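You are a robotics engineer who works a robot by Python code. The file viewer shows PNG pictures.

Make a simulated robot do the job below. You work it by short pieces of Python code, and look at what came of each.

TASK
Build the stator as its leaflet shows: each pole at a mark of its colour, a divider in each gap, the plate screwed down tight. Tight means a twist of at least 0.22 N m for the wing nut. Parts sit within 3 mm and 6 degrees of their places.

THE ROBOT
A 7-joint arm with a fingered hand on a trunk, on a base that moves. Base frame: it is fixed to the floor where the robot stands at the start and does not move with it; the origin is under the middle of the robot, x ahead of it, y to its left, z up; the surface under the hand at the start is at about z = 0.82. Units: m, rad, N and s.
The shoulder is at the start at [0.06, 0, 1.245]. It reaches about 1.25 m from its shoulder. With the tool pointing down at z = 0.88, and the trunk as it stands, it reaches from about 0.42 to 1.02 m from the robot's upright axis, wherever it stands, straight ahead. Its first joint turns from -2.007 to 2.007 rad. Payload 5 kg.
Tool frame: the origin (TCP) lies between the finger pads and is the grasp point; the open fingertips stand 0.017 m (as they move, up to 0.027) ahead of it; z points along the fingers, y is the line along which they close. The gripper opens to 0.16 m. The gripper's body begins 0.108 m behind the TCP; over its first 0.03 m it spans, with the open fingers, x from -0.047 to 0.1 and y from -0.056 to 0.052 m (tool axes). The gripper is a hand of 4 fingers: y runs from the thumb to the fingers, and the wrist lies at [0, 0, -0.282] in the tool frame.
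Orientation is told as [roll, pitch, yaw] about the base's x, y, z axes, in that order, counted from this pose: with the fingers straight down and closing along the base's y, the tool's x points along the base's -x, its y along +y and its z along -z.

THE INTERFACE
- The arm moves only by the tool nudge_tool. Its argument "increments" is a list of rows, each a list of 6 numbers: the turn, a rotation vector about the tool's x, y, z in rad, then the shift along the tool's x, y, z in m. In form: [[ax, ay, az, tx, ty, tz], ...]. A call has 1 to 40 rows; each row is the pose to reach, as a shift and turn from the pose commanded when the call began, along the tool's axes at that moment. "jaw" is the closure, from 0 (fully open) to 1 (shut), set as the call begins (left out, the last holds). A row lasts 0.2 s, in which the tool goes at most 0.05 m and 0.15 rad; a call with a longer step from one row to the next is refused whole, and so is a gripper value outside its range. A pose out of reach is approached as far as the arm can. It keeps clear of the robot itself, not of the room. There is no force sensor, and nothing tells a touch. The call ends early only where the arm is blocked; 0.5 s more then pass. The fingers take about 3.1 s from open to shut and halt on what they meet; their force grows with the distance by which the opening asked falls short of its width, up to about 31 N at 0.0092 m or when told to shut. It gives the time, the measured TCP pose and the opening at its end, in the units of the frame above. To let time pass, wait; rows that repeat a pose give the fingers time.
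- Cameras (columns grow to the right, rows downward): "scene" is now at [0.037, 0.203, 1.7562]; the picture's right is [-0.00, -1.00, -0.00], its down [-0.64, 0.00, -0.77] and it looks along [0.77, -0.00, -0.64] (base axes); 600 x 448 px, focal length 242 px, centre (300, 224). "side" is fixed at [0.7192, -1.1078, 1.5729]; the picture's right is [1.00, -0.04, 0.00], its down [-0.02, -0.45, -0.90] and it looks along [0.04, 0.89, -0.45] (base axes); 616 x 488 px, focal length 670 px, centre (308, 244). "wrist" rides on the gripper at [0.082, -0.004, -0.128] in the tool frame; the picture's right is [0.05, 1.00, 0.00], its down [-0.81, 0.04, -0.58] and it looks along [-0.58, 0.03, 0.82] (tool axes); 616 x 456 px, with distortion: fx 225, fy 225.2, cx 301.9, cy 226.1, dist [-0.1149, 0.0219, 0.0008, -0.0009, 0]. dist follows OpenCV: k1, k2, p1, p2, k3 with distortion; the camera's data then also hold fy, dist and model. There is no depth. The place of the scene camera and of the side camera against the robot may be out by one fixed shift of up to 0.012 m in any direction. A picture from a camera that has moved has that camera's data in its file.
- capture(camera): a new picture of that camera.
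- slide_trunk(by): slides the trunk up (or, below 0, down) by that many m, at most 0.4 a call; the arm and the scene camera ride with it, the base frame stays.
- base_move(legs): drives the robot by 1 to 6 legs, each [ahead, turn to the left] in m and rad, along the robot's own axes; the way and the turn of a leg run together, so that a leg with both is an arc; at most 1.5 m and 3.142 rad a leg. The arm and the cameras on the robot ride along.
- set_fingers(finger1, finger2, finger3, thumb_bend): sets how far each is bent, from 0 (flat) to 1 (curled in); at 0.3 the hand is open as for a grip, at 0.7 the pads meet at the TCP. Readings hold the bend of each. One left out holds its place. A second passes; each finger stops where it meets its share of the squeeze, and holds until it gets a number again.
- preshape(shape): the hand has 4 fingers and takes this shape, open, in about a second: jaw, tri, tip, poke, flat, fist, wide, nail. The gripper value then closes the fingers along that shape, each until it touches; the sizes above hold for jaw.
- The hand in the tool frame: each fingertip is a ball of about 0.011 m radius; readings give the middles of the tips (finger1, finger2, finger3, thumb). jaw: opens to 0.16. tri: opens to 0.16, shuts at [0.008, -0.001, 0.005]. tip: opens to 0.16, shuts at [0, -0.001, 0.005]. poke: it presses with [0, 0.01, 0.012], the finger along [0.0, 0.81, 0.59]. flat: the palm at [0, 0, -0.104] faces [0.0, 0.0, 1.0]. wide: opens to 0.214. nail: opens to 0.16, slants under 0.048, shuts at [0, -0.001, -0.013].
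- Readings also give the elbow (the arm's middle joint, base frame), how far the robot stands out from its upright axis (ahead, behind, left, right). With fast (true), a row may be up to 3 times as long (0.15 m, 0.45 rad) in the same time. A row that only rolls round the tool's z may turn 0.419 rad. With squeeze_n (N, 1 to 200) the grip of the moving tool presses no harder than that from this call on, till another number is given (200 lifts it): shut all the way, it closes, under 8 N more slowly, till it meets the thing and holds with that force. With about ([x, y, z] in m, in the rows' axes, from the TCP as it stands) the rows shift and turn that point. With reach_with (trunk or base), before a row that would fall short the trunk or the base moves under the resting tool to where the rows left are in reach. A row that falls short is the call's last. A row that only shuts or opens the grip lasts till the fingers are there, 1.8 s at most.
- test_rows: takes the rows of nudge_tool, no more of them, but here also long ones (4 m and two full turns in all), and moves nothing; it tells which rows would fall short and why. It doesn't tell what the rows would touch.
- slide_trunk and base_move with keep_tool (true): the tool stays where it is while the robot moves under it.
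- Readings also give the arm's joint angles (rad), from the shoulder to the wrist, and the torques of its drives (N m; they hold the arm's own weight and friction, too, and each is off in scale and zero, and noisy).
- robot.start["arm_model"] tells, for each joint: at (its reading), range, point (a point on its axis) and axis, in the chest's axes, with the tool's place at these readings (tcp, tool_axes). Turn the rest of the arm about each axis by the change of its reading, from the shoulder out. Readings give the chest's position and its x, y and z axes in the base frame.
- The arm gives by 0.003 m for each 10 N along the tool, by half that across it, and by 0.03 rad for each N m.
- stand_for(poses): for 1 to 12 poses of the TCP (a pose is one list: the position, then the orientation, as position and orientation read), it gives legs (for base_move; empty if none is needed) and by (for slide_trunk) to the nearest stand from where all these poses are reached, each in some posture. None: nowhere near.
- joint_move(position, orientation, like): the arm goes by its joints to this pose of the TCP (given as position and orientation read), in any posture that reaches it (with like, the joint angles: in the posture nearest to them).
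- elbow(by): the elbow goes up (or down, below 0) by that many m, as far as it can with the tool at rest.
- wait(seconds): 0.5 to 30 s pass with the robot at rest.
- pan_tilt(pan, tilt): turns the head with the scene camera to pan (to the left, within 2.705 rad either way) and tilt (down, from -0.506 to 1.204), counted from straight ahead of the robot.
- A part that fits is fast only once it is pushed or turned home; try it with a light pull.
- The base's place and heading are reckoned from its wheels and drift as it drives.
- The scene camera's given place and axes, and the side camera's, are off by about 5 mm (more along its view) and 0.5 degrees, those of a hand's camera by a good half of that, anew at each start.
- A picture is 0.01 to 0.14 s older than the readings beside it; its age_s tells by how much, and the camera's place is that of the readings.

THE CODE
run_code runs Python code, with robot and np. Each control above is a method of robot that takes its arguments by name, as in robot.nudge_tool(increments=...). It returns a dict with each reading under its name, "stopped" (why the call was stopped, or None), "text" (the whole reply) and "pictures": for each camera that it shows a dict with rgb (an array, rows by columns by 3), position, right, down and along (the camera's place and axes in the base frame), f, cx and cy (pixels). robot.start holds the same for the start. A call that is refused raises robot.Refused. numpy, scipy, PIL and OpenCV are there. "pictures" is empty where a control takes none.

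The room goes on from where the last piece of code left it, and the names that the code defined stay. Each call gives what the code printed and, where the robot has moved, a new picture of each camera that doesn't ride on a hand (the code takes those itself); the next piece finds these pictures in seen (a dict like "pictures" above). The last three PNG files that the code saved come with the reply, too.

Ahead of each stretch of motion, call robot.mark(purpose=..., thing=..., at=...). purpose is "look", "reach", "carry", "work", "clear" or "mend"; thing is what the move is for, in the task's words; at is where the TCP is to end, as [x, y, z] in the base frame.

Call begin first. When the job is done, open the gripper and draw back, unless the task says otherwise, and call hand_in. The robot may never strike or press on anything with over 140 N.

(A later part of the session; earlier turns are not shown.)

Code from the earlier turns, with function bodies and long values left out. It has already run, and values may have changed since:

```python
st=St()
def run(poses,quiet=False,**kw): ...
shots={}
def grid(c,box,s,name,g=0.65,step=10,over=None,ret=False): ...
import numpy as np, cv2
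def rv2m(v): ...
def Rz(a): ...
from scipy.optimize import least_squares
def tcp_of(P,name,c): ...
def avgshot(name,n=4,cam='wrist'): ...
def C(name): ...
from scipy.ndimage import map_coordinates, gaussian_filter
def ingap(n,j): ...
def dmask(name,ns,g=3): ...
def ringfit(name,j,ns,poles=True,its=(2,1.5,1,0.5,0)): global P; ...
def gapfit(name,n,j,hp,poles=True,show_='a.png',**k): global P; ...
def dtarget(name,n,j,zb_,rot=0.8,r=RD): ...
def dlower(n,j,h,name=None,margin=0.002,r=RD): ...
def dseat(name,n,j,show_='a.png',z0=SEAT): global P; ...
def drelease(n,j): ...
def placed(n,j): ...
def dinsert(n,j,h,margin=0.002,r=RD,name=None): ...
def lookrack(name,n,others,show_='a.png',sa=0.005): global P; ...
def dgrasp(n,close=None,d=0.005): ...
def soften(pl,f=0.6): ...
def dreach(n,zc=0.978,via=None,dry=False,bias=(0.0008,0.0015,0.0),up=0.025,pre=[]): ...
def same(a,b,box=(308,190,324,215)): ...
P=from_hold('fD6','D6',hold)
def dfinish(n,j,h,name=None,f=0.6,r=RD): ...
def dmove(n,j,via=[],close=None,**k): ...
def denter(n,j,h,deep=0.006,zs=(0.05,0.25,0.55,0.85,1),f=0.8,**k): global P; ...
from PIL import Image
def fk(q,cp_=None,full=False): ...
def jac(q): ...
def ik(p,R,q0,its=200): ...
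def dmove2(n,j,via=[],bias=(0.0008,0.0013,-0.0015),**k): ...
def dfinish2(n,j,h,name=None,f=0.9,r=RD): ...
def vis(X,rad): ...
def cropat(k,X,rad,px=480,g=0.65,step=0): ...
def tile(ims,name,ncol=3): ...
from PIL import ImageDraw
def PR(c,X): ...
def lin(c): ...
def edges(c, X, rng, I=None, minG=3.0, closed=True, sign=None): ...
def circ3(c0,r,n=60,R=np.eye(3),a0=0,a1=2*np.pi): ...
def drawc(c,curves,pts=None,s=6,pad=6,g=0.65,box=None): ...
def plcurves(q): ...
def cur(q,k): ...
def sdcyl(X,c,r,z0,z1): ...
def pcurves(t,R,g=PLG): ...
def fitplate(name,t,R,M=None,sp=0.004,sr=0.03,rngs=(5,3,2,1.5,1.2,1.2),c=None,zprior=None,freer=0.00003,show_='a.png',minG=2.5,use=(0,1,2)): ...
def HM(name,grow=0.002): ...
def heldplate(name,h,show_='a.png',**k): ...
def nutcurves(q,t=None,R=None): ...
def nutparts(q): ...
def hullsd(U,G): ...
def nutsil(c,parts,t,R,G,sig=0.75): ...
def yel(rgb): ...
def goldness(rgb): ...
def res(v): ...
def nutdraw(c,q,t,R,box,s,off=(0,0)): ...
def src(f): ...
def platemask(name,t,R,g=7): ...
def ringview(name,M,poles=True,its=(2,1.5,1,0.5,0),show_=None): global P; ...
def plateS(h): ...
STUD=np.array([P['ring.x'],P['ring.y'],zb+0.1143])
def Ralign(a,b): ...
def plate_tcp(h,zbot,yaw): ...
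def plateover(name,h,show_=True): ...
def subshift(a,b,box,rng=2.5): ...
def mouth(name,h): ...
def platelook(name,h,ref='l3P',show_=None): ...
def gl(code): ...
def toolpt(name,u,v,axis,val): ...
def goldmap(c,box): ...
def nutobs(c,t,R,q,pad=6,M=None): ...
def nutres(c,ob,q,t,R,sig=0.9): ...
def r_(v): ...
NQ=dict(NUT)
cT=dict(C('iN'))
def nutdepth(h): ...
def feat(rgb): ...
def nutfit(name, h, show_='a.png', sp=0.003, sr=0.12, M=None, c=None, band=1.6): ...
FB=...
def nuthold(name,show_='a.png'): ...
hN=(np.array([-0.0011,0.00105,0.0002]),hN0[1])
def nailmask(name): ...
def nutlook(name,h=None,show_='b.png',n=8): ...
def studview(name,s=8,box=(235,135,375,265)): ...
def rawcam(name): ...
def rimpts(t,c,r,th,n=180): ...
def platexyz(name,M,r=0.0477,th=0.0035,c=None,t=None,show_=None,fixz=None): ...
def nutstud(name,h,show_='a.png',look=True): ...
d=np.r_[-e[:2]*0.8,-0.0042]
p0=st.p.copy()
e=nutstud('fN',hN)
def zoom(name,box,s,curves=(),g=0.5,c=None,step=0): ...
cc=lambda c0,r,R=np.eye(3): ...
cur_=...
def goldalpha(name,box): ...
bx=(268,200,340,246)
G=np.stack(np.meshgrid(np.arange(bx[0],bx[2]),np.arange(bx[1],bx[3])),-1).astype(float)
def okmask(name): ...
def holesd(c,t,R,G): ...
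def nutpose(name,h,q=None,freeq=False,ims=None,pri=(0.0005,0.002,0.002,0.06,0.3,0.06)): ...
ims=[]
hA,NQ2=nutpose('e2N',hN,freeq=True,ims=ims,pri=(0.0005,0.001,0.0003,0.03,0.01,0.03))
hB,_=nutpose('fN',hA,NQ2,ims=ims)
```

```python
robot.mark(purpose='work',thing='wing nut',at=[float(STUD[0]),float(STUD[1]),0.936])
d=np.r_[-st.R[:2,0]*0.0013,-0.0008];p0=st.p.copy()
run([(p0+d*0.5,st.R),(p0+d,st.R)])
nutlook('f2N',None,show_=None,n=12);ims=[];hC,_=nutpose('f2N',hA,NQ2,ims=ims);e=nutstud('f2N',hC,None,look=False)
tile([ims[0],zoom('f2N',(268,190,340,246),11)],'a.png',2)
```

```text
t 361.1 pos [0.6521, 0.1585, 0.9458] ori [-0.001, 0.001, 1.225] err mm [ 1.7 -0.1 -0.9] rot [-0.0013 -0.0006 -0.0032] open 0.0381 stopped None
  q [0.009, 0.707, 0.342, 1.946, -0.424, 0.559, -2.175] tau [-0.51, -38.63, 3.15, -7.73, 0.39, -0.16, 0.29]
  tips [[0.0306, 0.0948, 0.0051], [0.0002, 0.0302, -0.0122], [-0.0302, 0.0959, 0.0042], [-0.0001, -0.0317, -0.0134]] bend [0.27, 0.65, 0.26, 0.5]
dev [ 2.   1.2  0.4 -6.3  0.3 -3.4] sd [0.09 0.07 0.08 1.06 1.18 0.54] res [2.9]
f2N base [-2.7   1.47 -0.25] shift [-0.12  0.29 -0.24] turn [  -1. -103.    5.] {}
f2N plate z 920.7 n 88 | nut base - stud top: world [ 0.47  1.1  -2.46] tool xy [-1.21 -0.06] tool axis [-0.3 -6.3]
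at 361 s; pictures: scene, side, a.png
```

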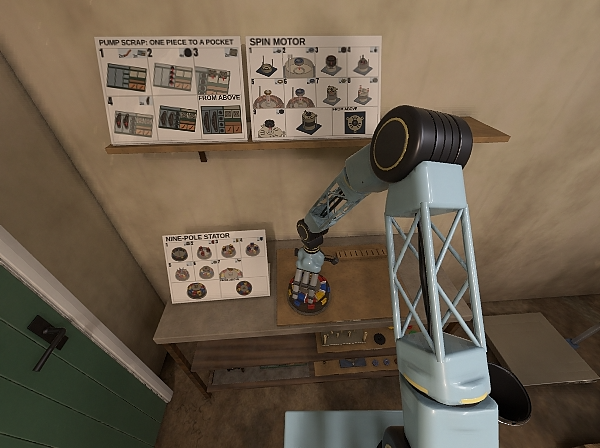

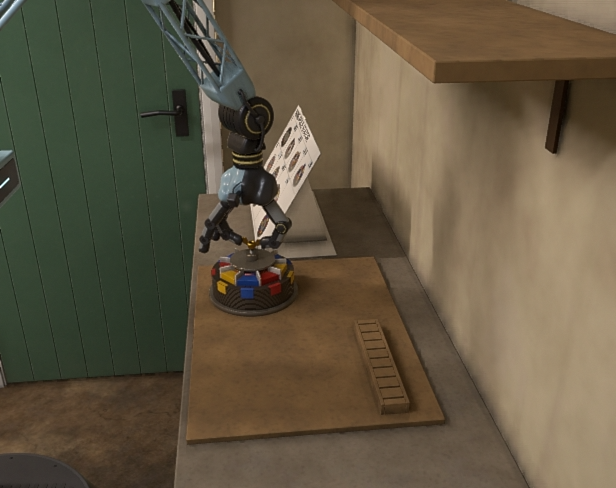

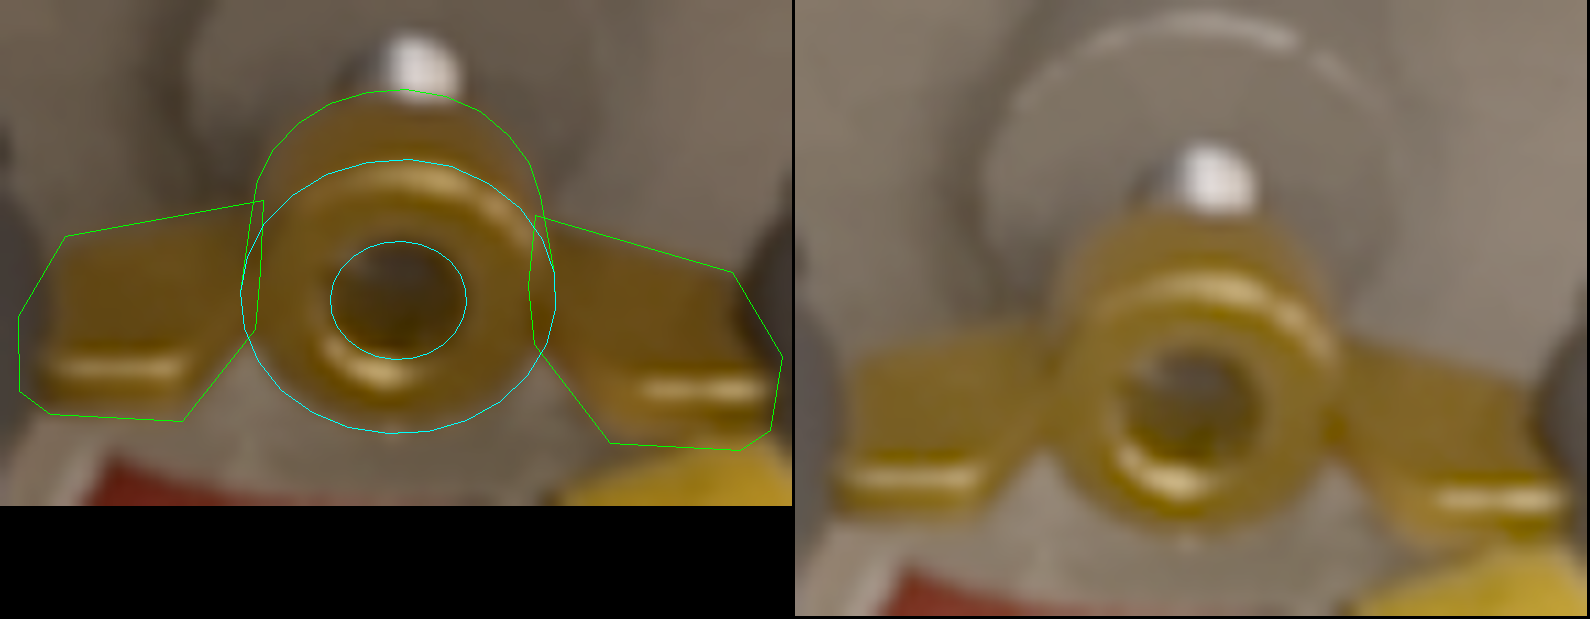

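```python
d=np.r_[-st.R[:2,0]*0.0010,-0.0016];p0=st.p.copy()
run([(p0+d*0.5,st.R),(p0+d,st.R)])
def nutcheck(name,h0=None):
    nutlook(name,None,show_=None,n=12);ims=[];h,_=nutpose(name,hA if h0 is None else h0,NQ2,ims=ims);e=nutstud(name,h,None,look=False);p,R=tcp_of(P,name,shots[name])
    print('   tcp-stud',np.round((p-STUD)*1e3,2),'nut axis (world)',np.round((R@h[1][:,2])[:2]*1e3));tile([ims[0],zoom(name,(268,190,340,246),11)],'a.png',2);return h,e
hC,e=nutcheck('f3N')
```

```text
t 361.8 pos [0.6512, 0.1594, 0.9462] ori [-0.001, 0.001, 1.225] err mm [ 0.4 -0.2  1.1] rot [-0.0013 -0.0006 -0.0032] open 0.0381 stopped None
  q [0.007, 0.71, 0.34, 1.946, -0.426, 0.555, -2.173] tau [-1.54, -37.79, 2.28, -7.87, 0.31, -0.19, 0.23]
  tips [[0.0306, 0.0948, 0.0051], [0.0002, 0.0302, -0.0122], [-0.0302, 0.0959, 0.0042], [-0.0001, -0.0317, -0.0134]] bend [0.27, 0.65, 0.26, 0.5]
dev [ 1.8  0.6  0.1 -7.4  0.6 -3.7] sd [0.07 0.07 0.08 1.02 1.   0.51] res [2.8]
f3N base [-2.35  1.42 -0.33] shift [-0.06  0.21 -0.37] turn [ -2. -82.   3.] {}
f3N plate z 920.2 n 108 | nut base - stud top: world [ 0.65  1.32 -4.29] tool xy [-1.5  -0.15] tool axis [-0.6 -7.4]
   tcp-stud [ 1.   -2.53 -4.6 ] nut axis (world) [-23. -71.]
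at 362 s; pictures: scene, side, a.png
```

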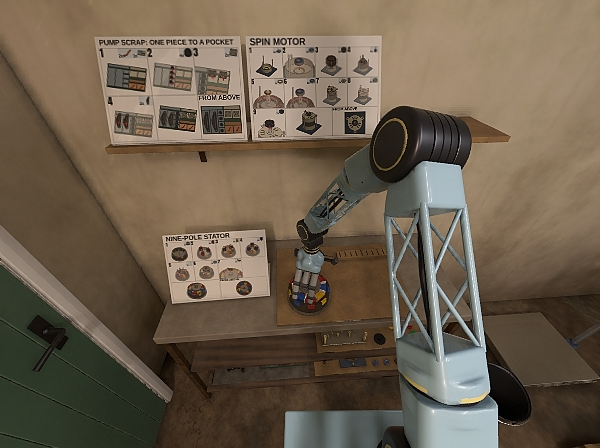

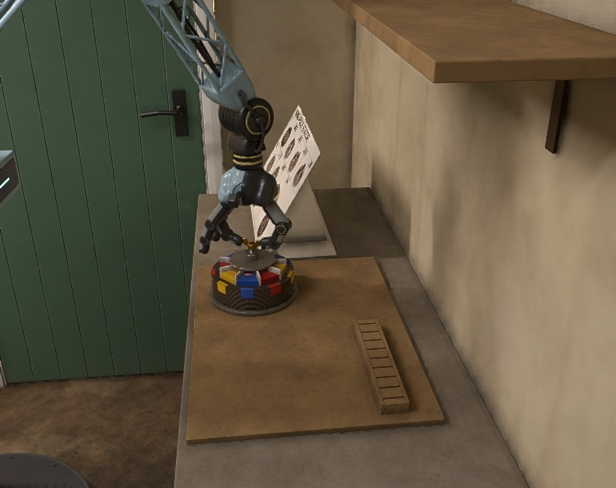

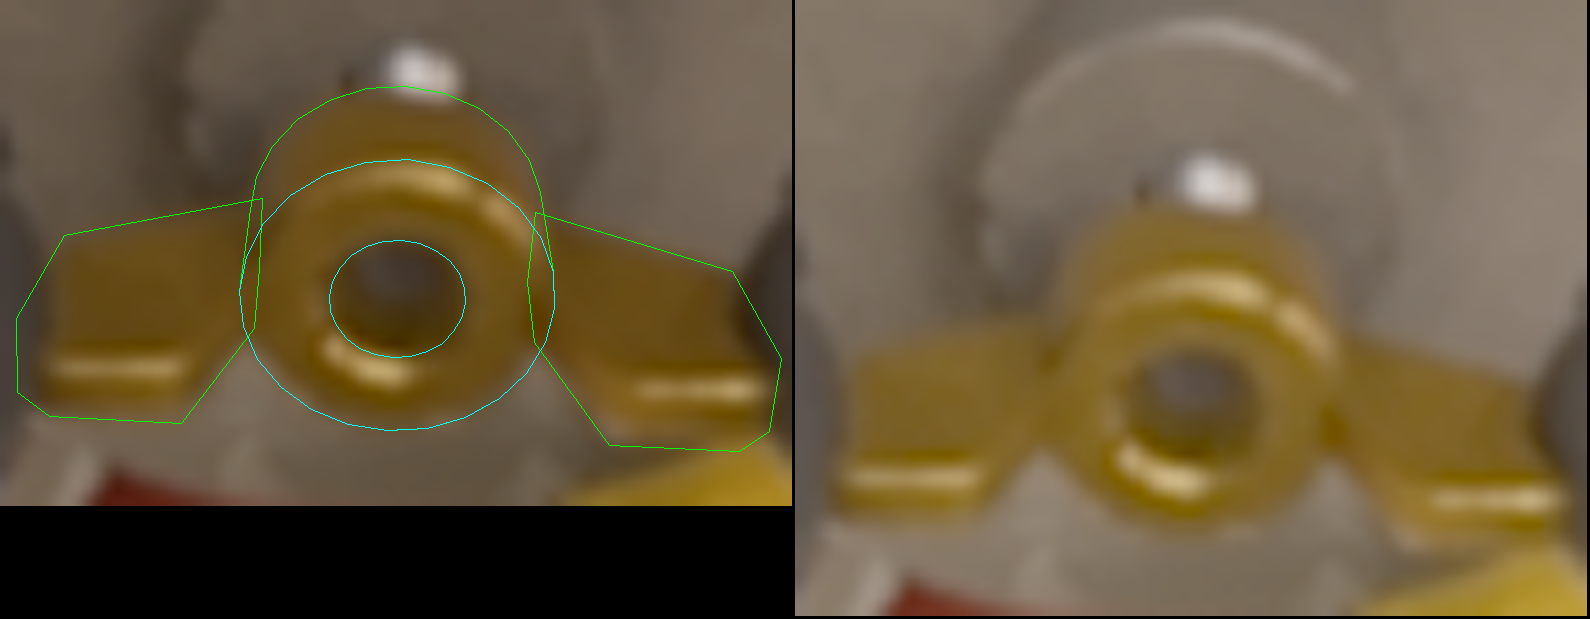

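```python
d=np.r_[-st.R[:2,0]*0.0005,-0.003];p0=st.p.copy()
run([(p0+d*0.5,st.R),(p0+d,st.R)])
hC,e=nutcheck('f4N')
```

```text
t 362.6 pos [0.6516, 0.16, 0.9408] ori [-0.001, 0.001, 1.225] err mm [ 0.7 -0.  -1.3] rot [-0.0013 -0.0006 -0.0032] open 0.0381 stopped None
  q [0.002, 0.716, 0.337, 1.944, -0.428, 0.552, -2.168] tau [-1.36, -38.89, 1.57, -6.05, 0.44, -0.35, 0.37]
  tips [[0.0306, 0.0948, 0.0051], [0.0002, 0.0302, -0.0122], [-0.0302, 0.0959, 0.0042], [-0.0001, -0.0317, -0.0134]] bend [0.27, 0.65, 0.26, 0.5]
dev [ 1.7  1.5 -0.6 -7.3  1.1 -4.4] sd [0.08 0.06 0.08 1.03 1.11 0.51] res [2.9]
f4N base [-1.48  1.34  0.19] shift [0.04 0.15 0.05] turn [ -0. -28.  -2.] {}
f4N plate z 920.3 n 110 | nut base - stud top: world [ 0.5   1.9  -8.55] tool xy [-2.02  0.19] tool axis [-1.2 -7.3]
   tcp-stud [ 1.11 -1.18 -8.34] nut axis (world) [ -7. -19.]
at 363 s; pictures: scene, side, a.png
```

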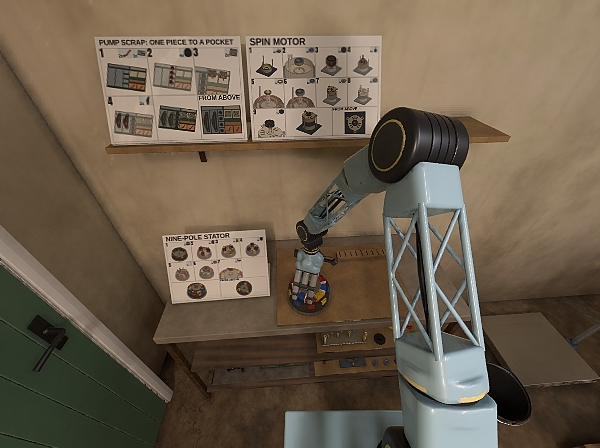

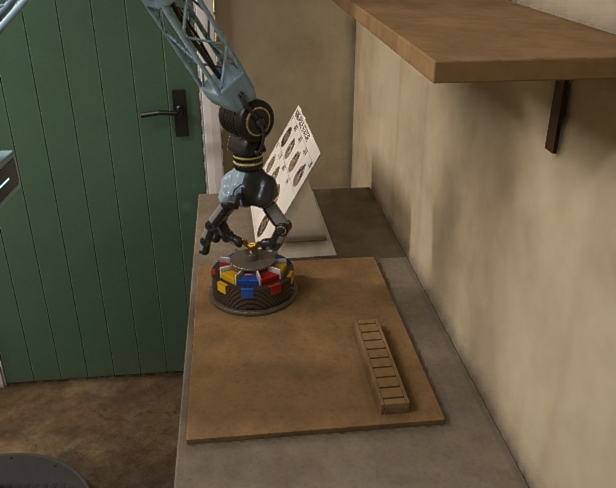

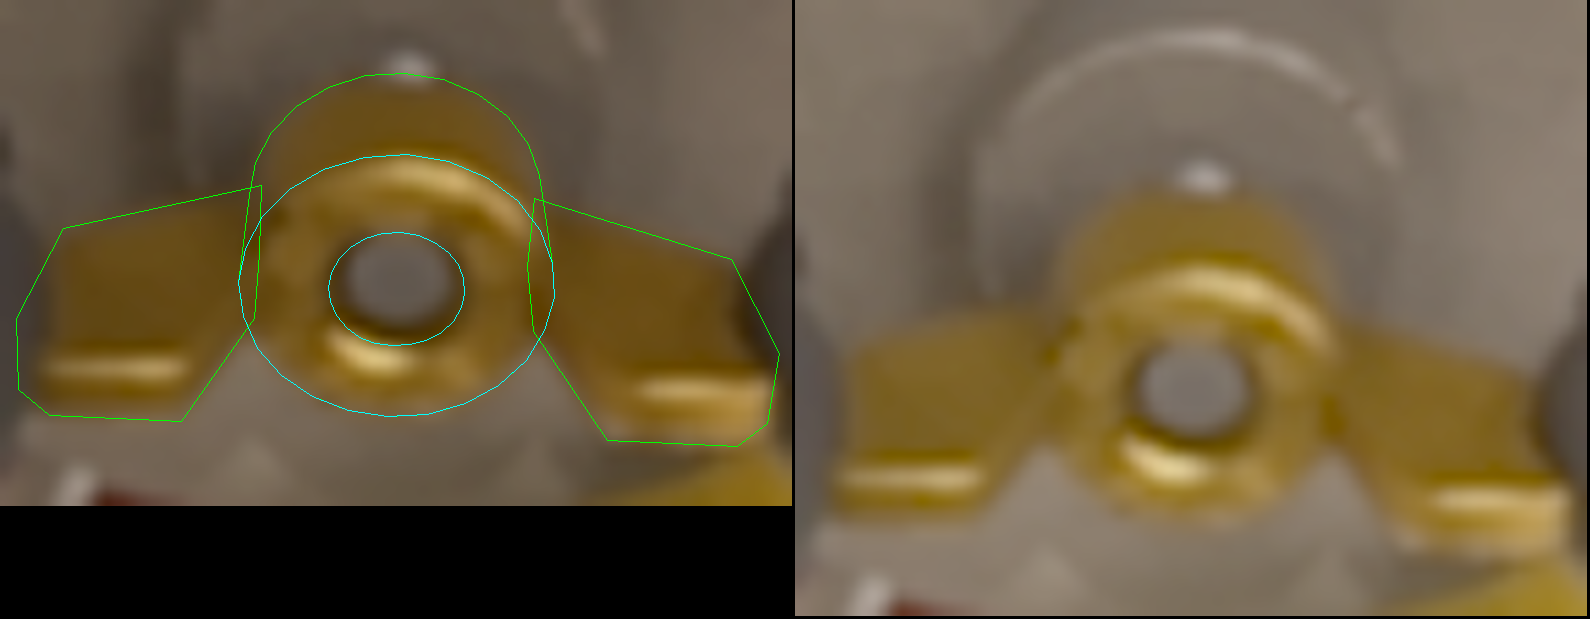

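```python
print('stud top in tool',np.round(toolpt('f4N',304.3,225.4,2,-0.0084)*1e3,2))
d=np.r_[0,0,-0.004];p0=st.p.copy()
run([(p0+d*0.5,st.R),(p0+d,st.R)])
hC,e=nutcheck('f5N')
```

```text
stud top in tool [-1.68  1.83 -8.4 ]
t 363.3 pos [0.6533, 0.16, 0.9371] ori [-0.001, 0.001, 1.225] err mm [ 2.4 -0.  -1. ] rot [-0.0013 -0.0006 -0.0032] open 0.0381 stopped None
  q [0.0, 0.723, 0.335, 1.943, -0.431, 0.546, -2.166] tau [-1.3, -37.93, 2.21, -6.72, 0.38, -0.41, 0.36]
  tips [[0.0306, 0.0948, 0.0051], [0.0002, 0.0302, -0.0122], [-0.0302, 0.0959, 0.0042], [0.0007, -0.0309, -0.0148]] bend [0.27, 0.65, 0.26, 0.5]
dev [ 1.8  1.5  0.1 -6.2  1.7 -3.9] sd [0.07 0.06 0.08 0.96 1.06 0.53] res [2.9]
f5N base [-1.59  1.45  0.12] shift [-0.07  0.27 -0.03] turn [  1. -29.  -5.] {}
f5N plate z 919.9 n 106 | nut base - stud top: world [  0.5    2.15 -11.76] tool xy [-2.27  0.27] tool axis [-1.8 -6.2]
   tcp-stud [  1.18  -1.18 -11.64] nut axis (world) [ -7. -21.]
at 363 s; pictures: scene, side, a.png
```

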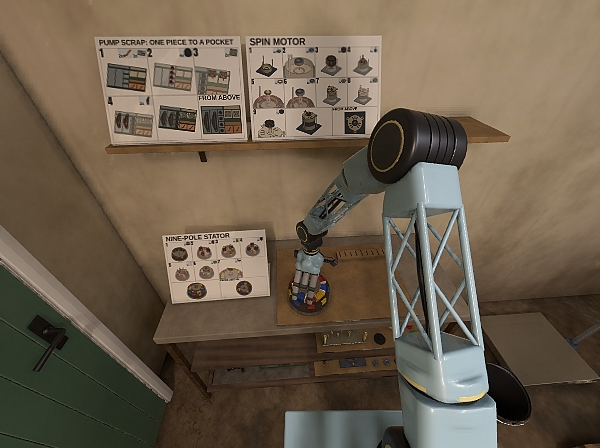

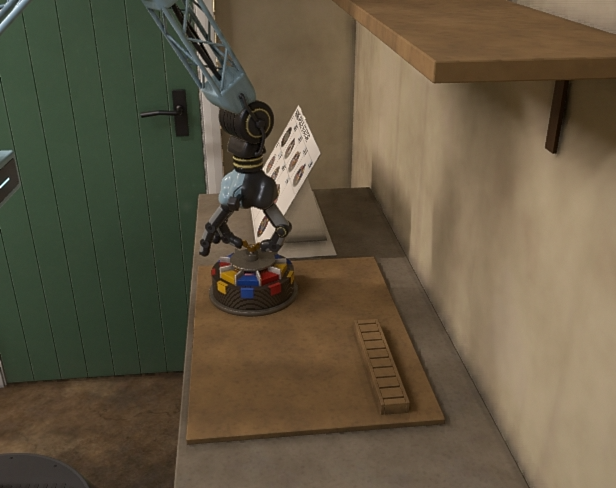

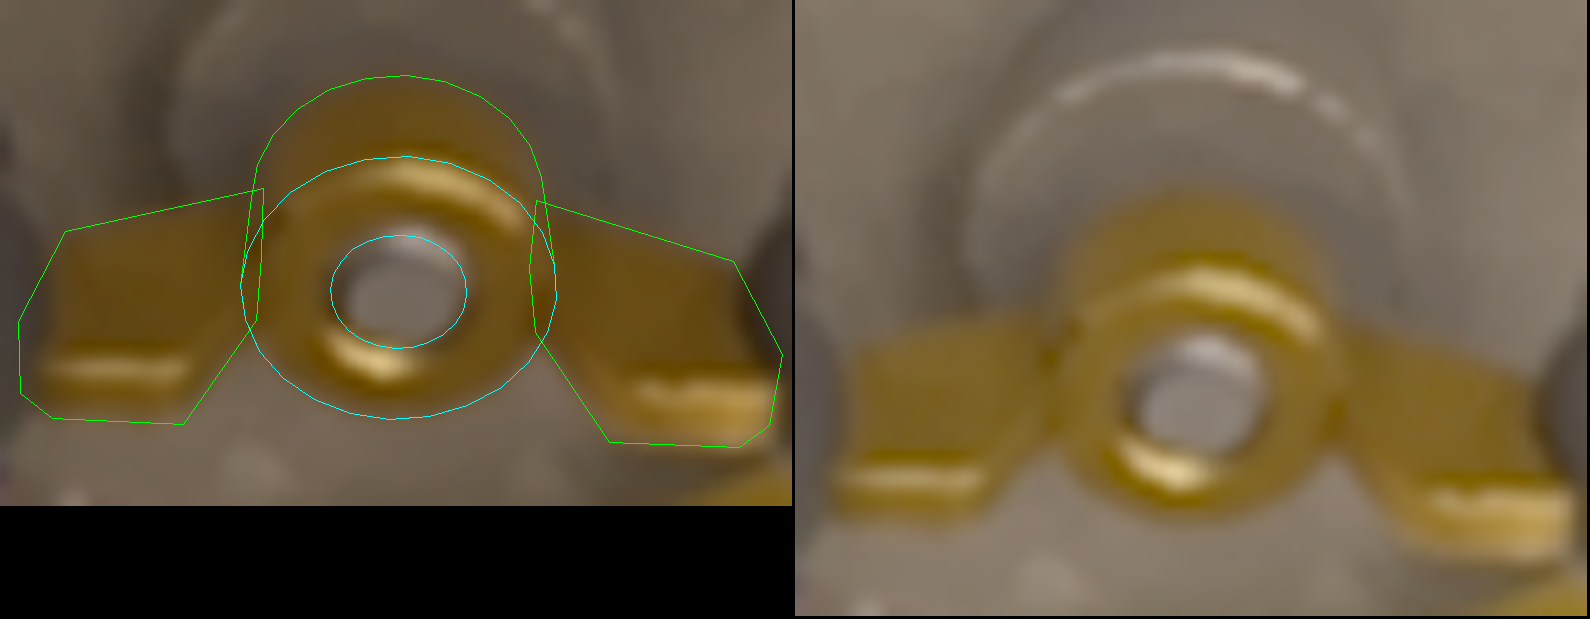

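```python
d=np.r_[0,0,-0.003];p0=st.p.copy()
run([(p0+d*0.5,st.R),(p0+d,st.R)])
hC,e=nutcheck('f6N')
```

```text
t 364.0 pos [0.6533, 0.1603, 0.9354] ori [-0.003, 0.0, 1.225] err mm [2.4 0.3 0.3] rot [-0.001  -0.0028 -0.0032] open 0.0384 stopped None
  q [0.0, 0.726, 0.333, 1.943, -0.433, 0.543, -2.166] tau [-0.89, -36.56, 0.71, -7.45, 0.08, -0.66, 0.43]
  tips [[0.0306, 0.0948, 0.0051], [0.0002, 0.0302, -0.0122], [-0.0302, 0.0946, 0.0051], [0.0007, -0.0309, -0.0148]] bend [0.27, 0.65, 0.27, 0.5]
dev [ 2.3  1.2  1.  -5.6  1.8 -3.4] sd [0.07 0.06 0.08 0.97 1.09 0.54] res [3.0]
f6N base [-1.72  1.86 -2.06] shift [-0.18  0.7  -2.21] turn [  2. -30.  -8.] {}
f6N plate z 920.0 n 107 | nut base - stud top: world [  0.52   2.13 -11.67] tool xy [-2.25  0.23] tool axis [-1.8 -5.6]
   tcp-stud [  1.64  -1.46 -13.72] nut axis (world) [ -8. -22.]
at 364 s; pictures: scene, side, a.png
```

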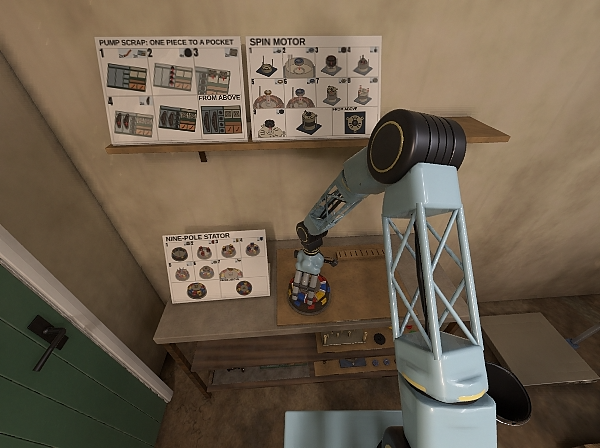

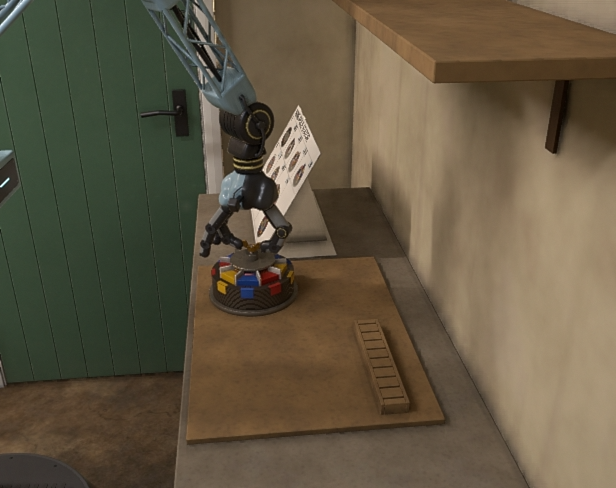

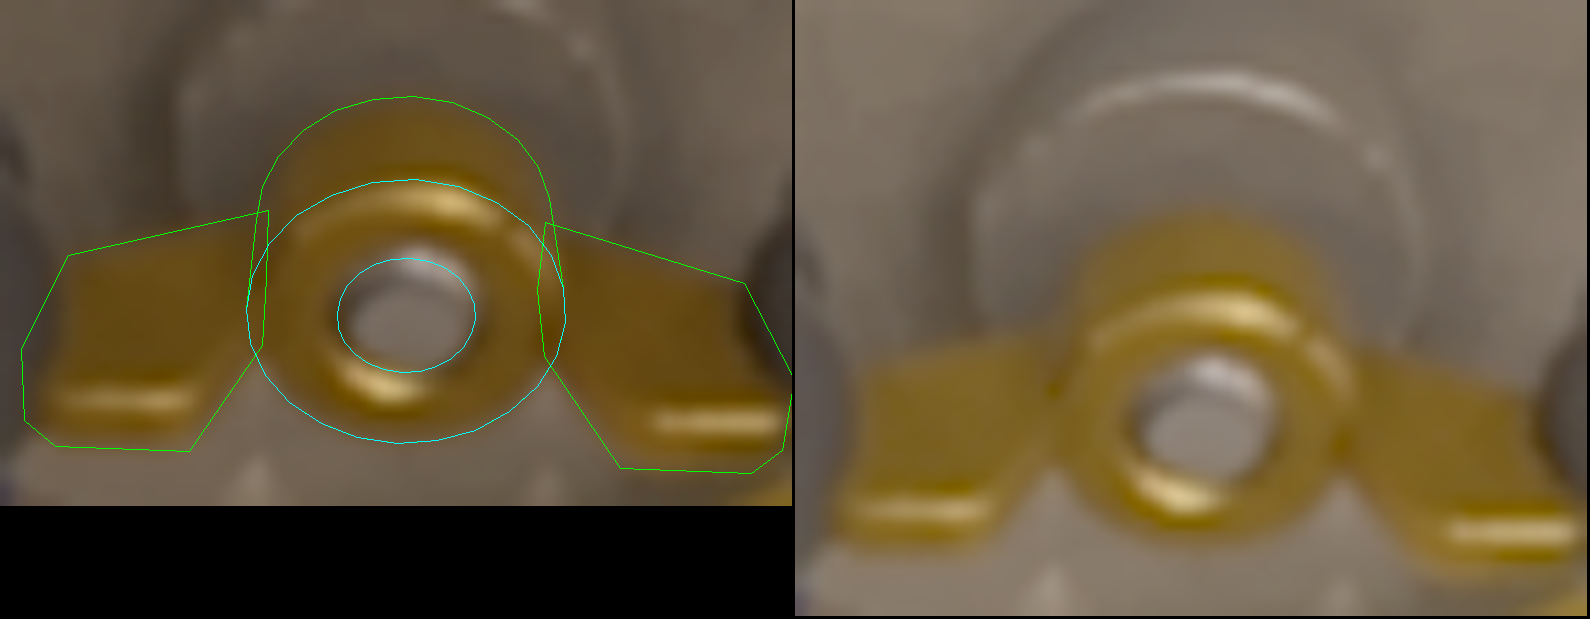

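```python
print(st.last["joints allow a turn about the tool's z of"])
def turn(angs,about=None,dz=None,quiet=False,**kw):
    rows=[[0,0,float(a),0,0,0 if dz is None else float(dz[i])] for i,a in enumerate(angs)]
    if about is not None: kw['about']=[float(a) for a in about]
    r=robot.nudge_tool(increments=rows,**kw);ab=np.zeros(3) if about is None else np.array(about,float)
    Rn=st.R@Rz(angs[-1]);st.p=st.p+st.R@(ab+[0,0,rows[-1][5]])-Rn@ab;st.R=Rn;st.yaw-=angs[-1];st.last=r
    print('t',r['time_s'],'pos',r['position'],'ori',r['orientation'],'cmd yaw',round(np.degrees(st.yaw),1),'err mm',np.round((np.array(r['position'])-st.p)*1e3,1),'stopped',r['stopped'],'\n  q',r['joint angles'],'tau',r['joint torques'],'\n  tips',r['fingertips'][1::2],'open',r['opening'],'allow',r["joints allow a turn about the tool's z of"]);return r
def ramp(total,vmax,v0=0.1,acc=0.1):
    s=np.sign(total);T=abs(total)
    for n in range(1,41):
        v=np.minimum(vmax,np.minimum(v0+acc*np.arange(n),v0+acc*np.arange(n)[::-1]))
        if v.sum()>=T: break
    return list(s*np.cumsum(v)*T/v.sum())
AB=(-0.0008,0.0012,0.0)
try: turn(ramp(np.pi,0.25,0.08,0.06),about=AB)
except robot.Refused as ex: print('refused',ex)
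else: hC,e=nutcheck('t1N',hC)
```

```text
[6.283, -1.396]
t 367.6 pos [0.6515, 0.163, 0.9341] ori [0.004, 0.002, -1.923] cmd yaw -109.6 err mm [ 2.3  0.6 -1. ] stopped None 
  q [-0.602, 0.744, -0.422, 1.944, 0.545, 0.562, 0.162] tau [-1.34, -36.89, -7.61, -4.93, 0.26, 0.2, 0.17] 
  tips [[0.0002, 0.0302, -0.0122], [0.0008, -0.0312, -0.0138]] open 0.0378 allow [3.316, -4.538]
dev [ 1.1  0.9  0.1  5.2 -3.9 -7.8] sd [0.09 0.07 0.09 1.16 1.36 0.6 ] res [3.5]
t1N base [-2.01  1.97 -0.94] shift [-0.11 -0.23  1.21] turn [-25. -19. -21.] {}
t1N plate z 919.8 n 93 | nut base - stud top: world [ -0.43  -2.27 -13.64] tool xy [-2.36  0.35] tool axis [3.9 5.2]
   tcp-stud [ -1.25   0.54 -14.57] nut axis (world) [-12.  49.]
at 368 s; pictures: scene, side, a.png
```

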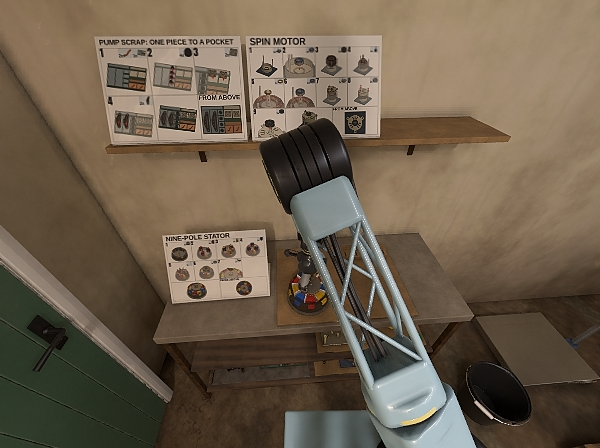

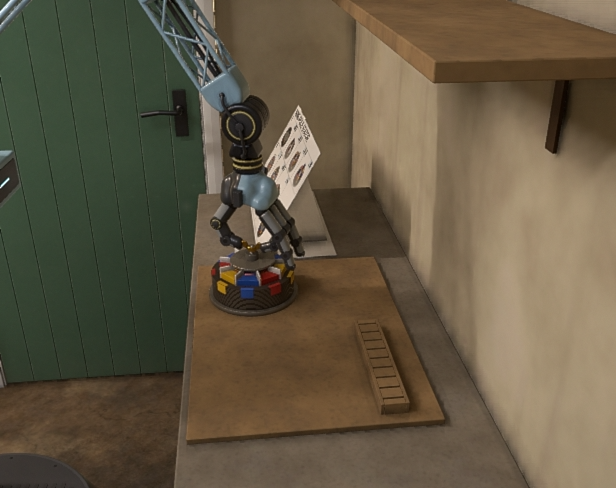

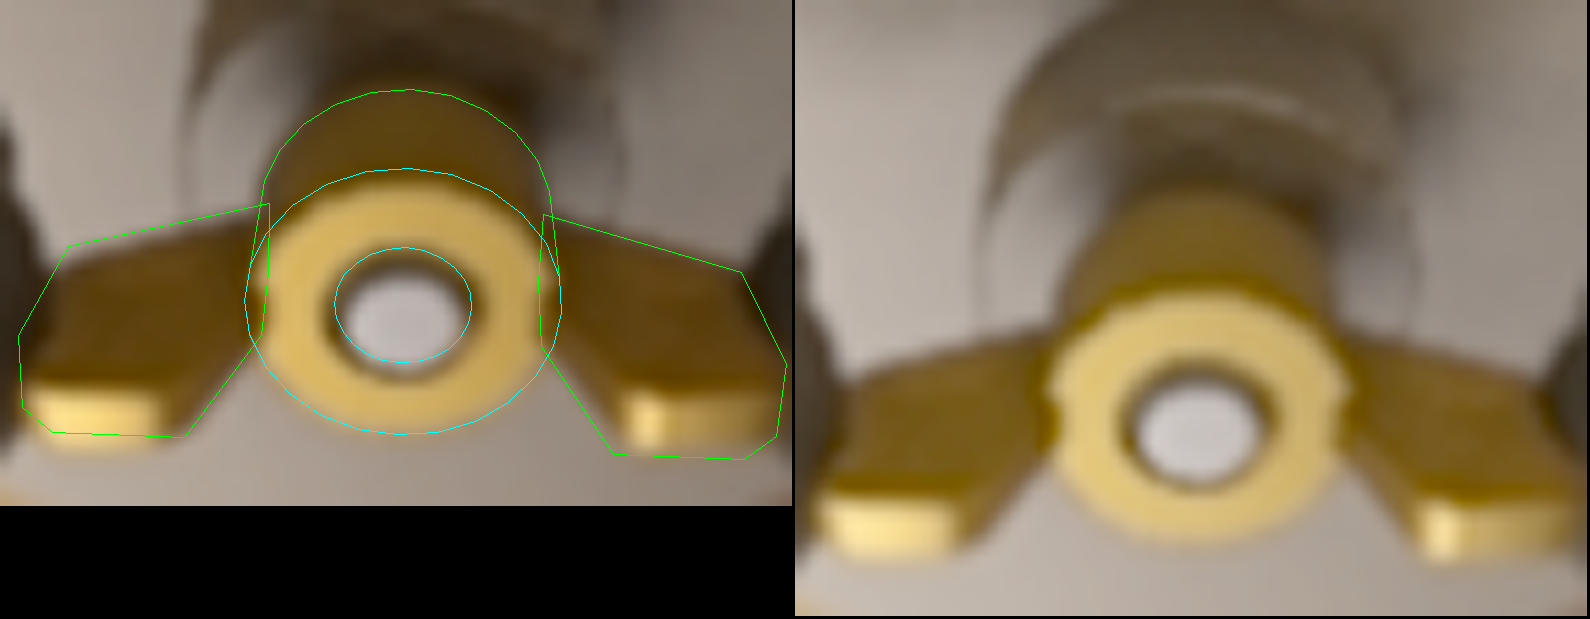

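```python
avgshot('sideT1',24,'side')
r=robot.test_rows(increments=[[0,0,float(a),0,0,0] for a in ramp(np.pi,0.25,0.08,0.06)]);print(r['text'])
qq=np.array(st.last['joint angles'])
for a in np.linspace(0,np.pi,13)[1:]:
    qq=ik(st.p,st.R@Rz(a),qq)
print(np.round(qq,2),np.round(fk(qq,full=True)[2][3],3),st.last['elbow'])
tile([np.array(grid(shots['sideT1'],(228,226,278,266),18,None,step=0,ret=True))],'b.png',1)
tile([zoom(k,(283,206,325,246),18,g=0.65,step=5) for k in ('f6N','t1N')],'a.png',2)
```

```text
every row is in reach
fingertips at the last pose, as now bent (base frame): [[0.55, 0.167, 0.93], [0.622, 0.173, 0.946], [0.571, 0.223, 0.93], [0.68, 0.153, 0.948]]
[-1.02  1.03 -1.02  1.95  1.17  0.92  2.85] [0.323 0.355 1.483] [0.3695, 0.192, 1.5886]
at 368 s; pictures: scene, side, b.png, a.png
```

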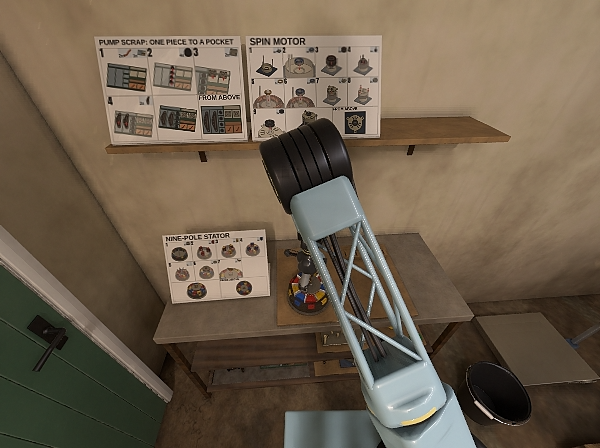

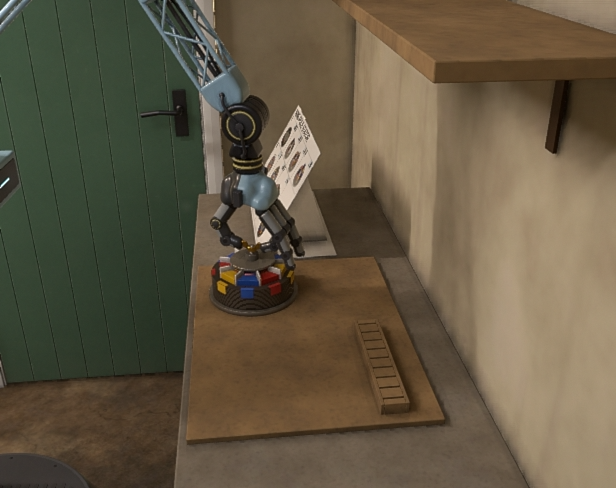

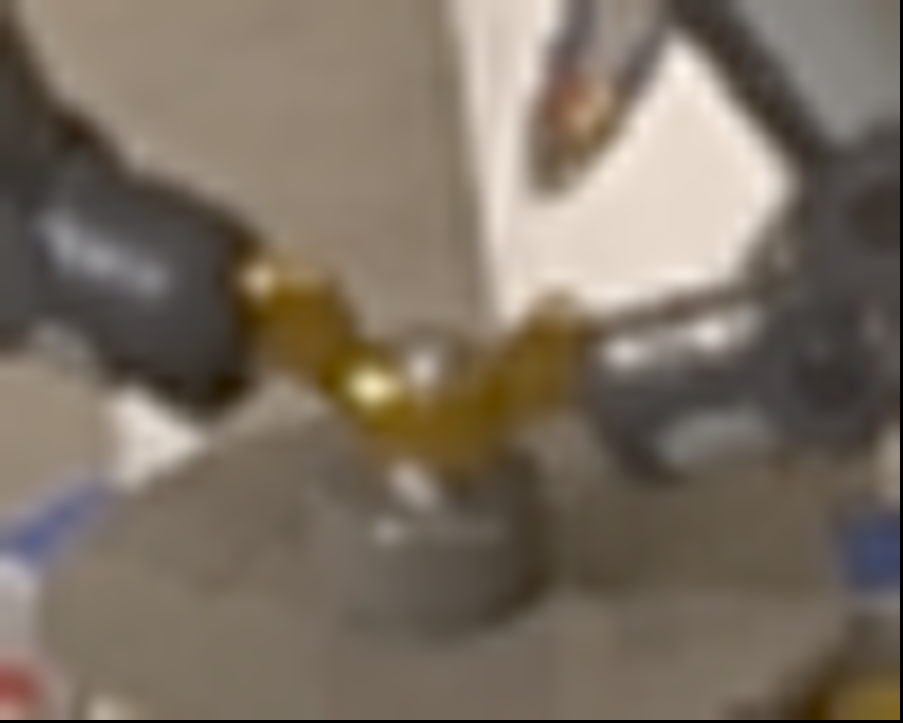

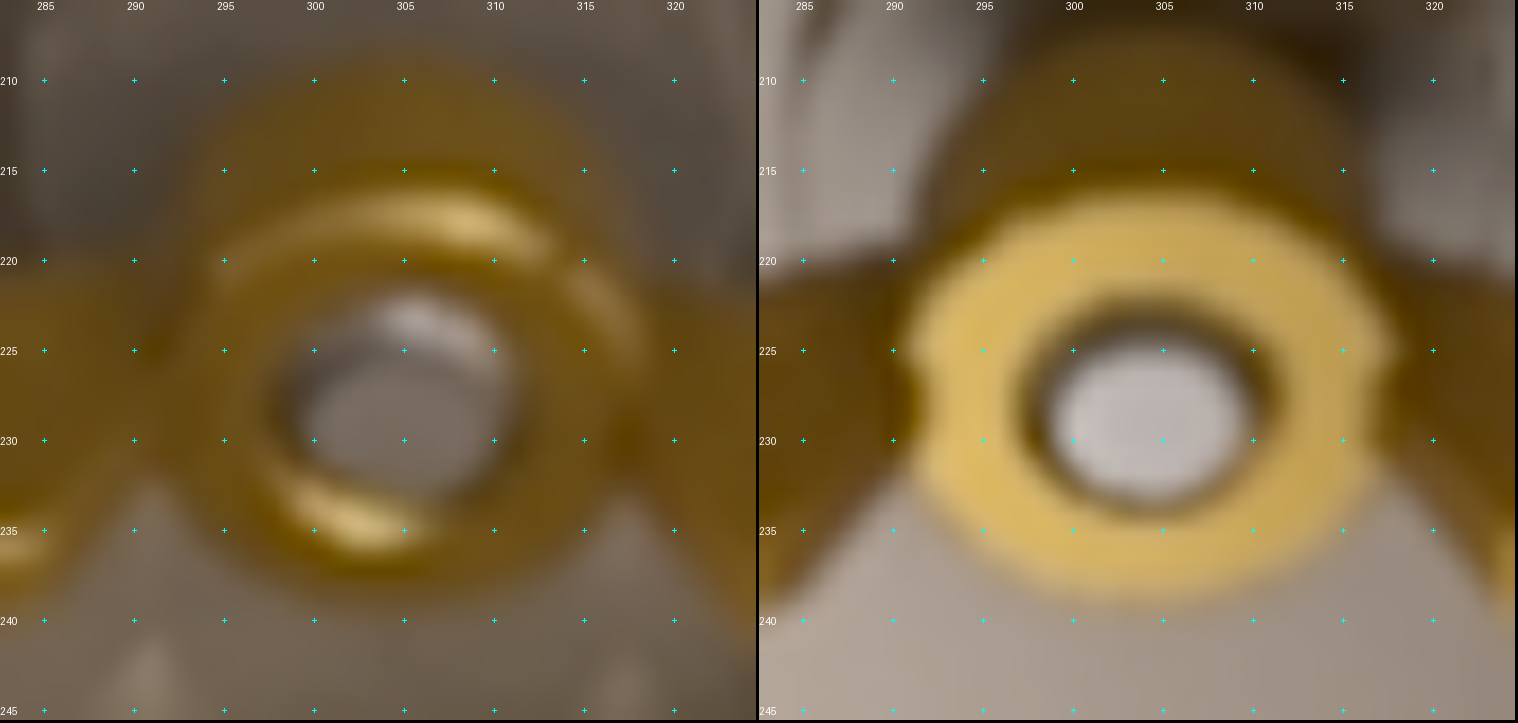

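```python
turn(ramp(np.pi,0.25,0.08,0.06),about=AB)
hC,e=nutcheck('t2N',hC);avgshot('sideT2',24,'side')
tile([zoom(k,(283,196,325,246),16,g=0.65,step=5) for k in ('f6N','t2N')],'b.png',2)
tile([np.array(grid(shots[k],(228,226,278,266),14,None,step=0,ret=True)) for k in ('sideT1','sideT2')],'c.png',2)
```

```text
t 371.2 pos [0.6519, 0.1604, 0.9341] ori [-0.003, 0.001, 1.221] cmd yaw -289.6 err mm [ 1.   0.4 -1. ] stopped None 
  q [-1.012, 1.037, -1.023, 1.944, 1.171, 0.922, 2.848] tau [-1.7, -38.39, -15.81, -6.12, 1.21, -0.75, 0.4] 
  tips [[-0.0003, 0.0298, -0.012], [0.0008, -0.0312, -0.0138]] open 0.0373 allow [0.175, -6.283]
dev [ 1.7  0.8 -1.3 -6.   2.6 -6.2] sd [0.07 0.05 0.07 0.93 1.09 0.49] res [2.9]
t2N base [-2.25  1.51 -3.52] shift [-0.26  0.12 -2.66] turn [  59.  -12. -102.] {}
t2N plate z 919.8 n 105 | nut base - stud top: world [  0.44   2.18 -12.45] tool xy [-2.28  0.32] tool axis [-2.6 -6. ]
   tcp-stud [  1.03  -1.87 -15.96] nut axis (world) [-44. -41.]
at 371 s; pictures: scene, side, a.png, b.png, c.png
```

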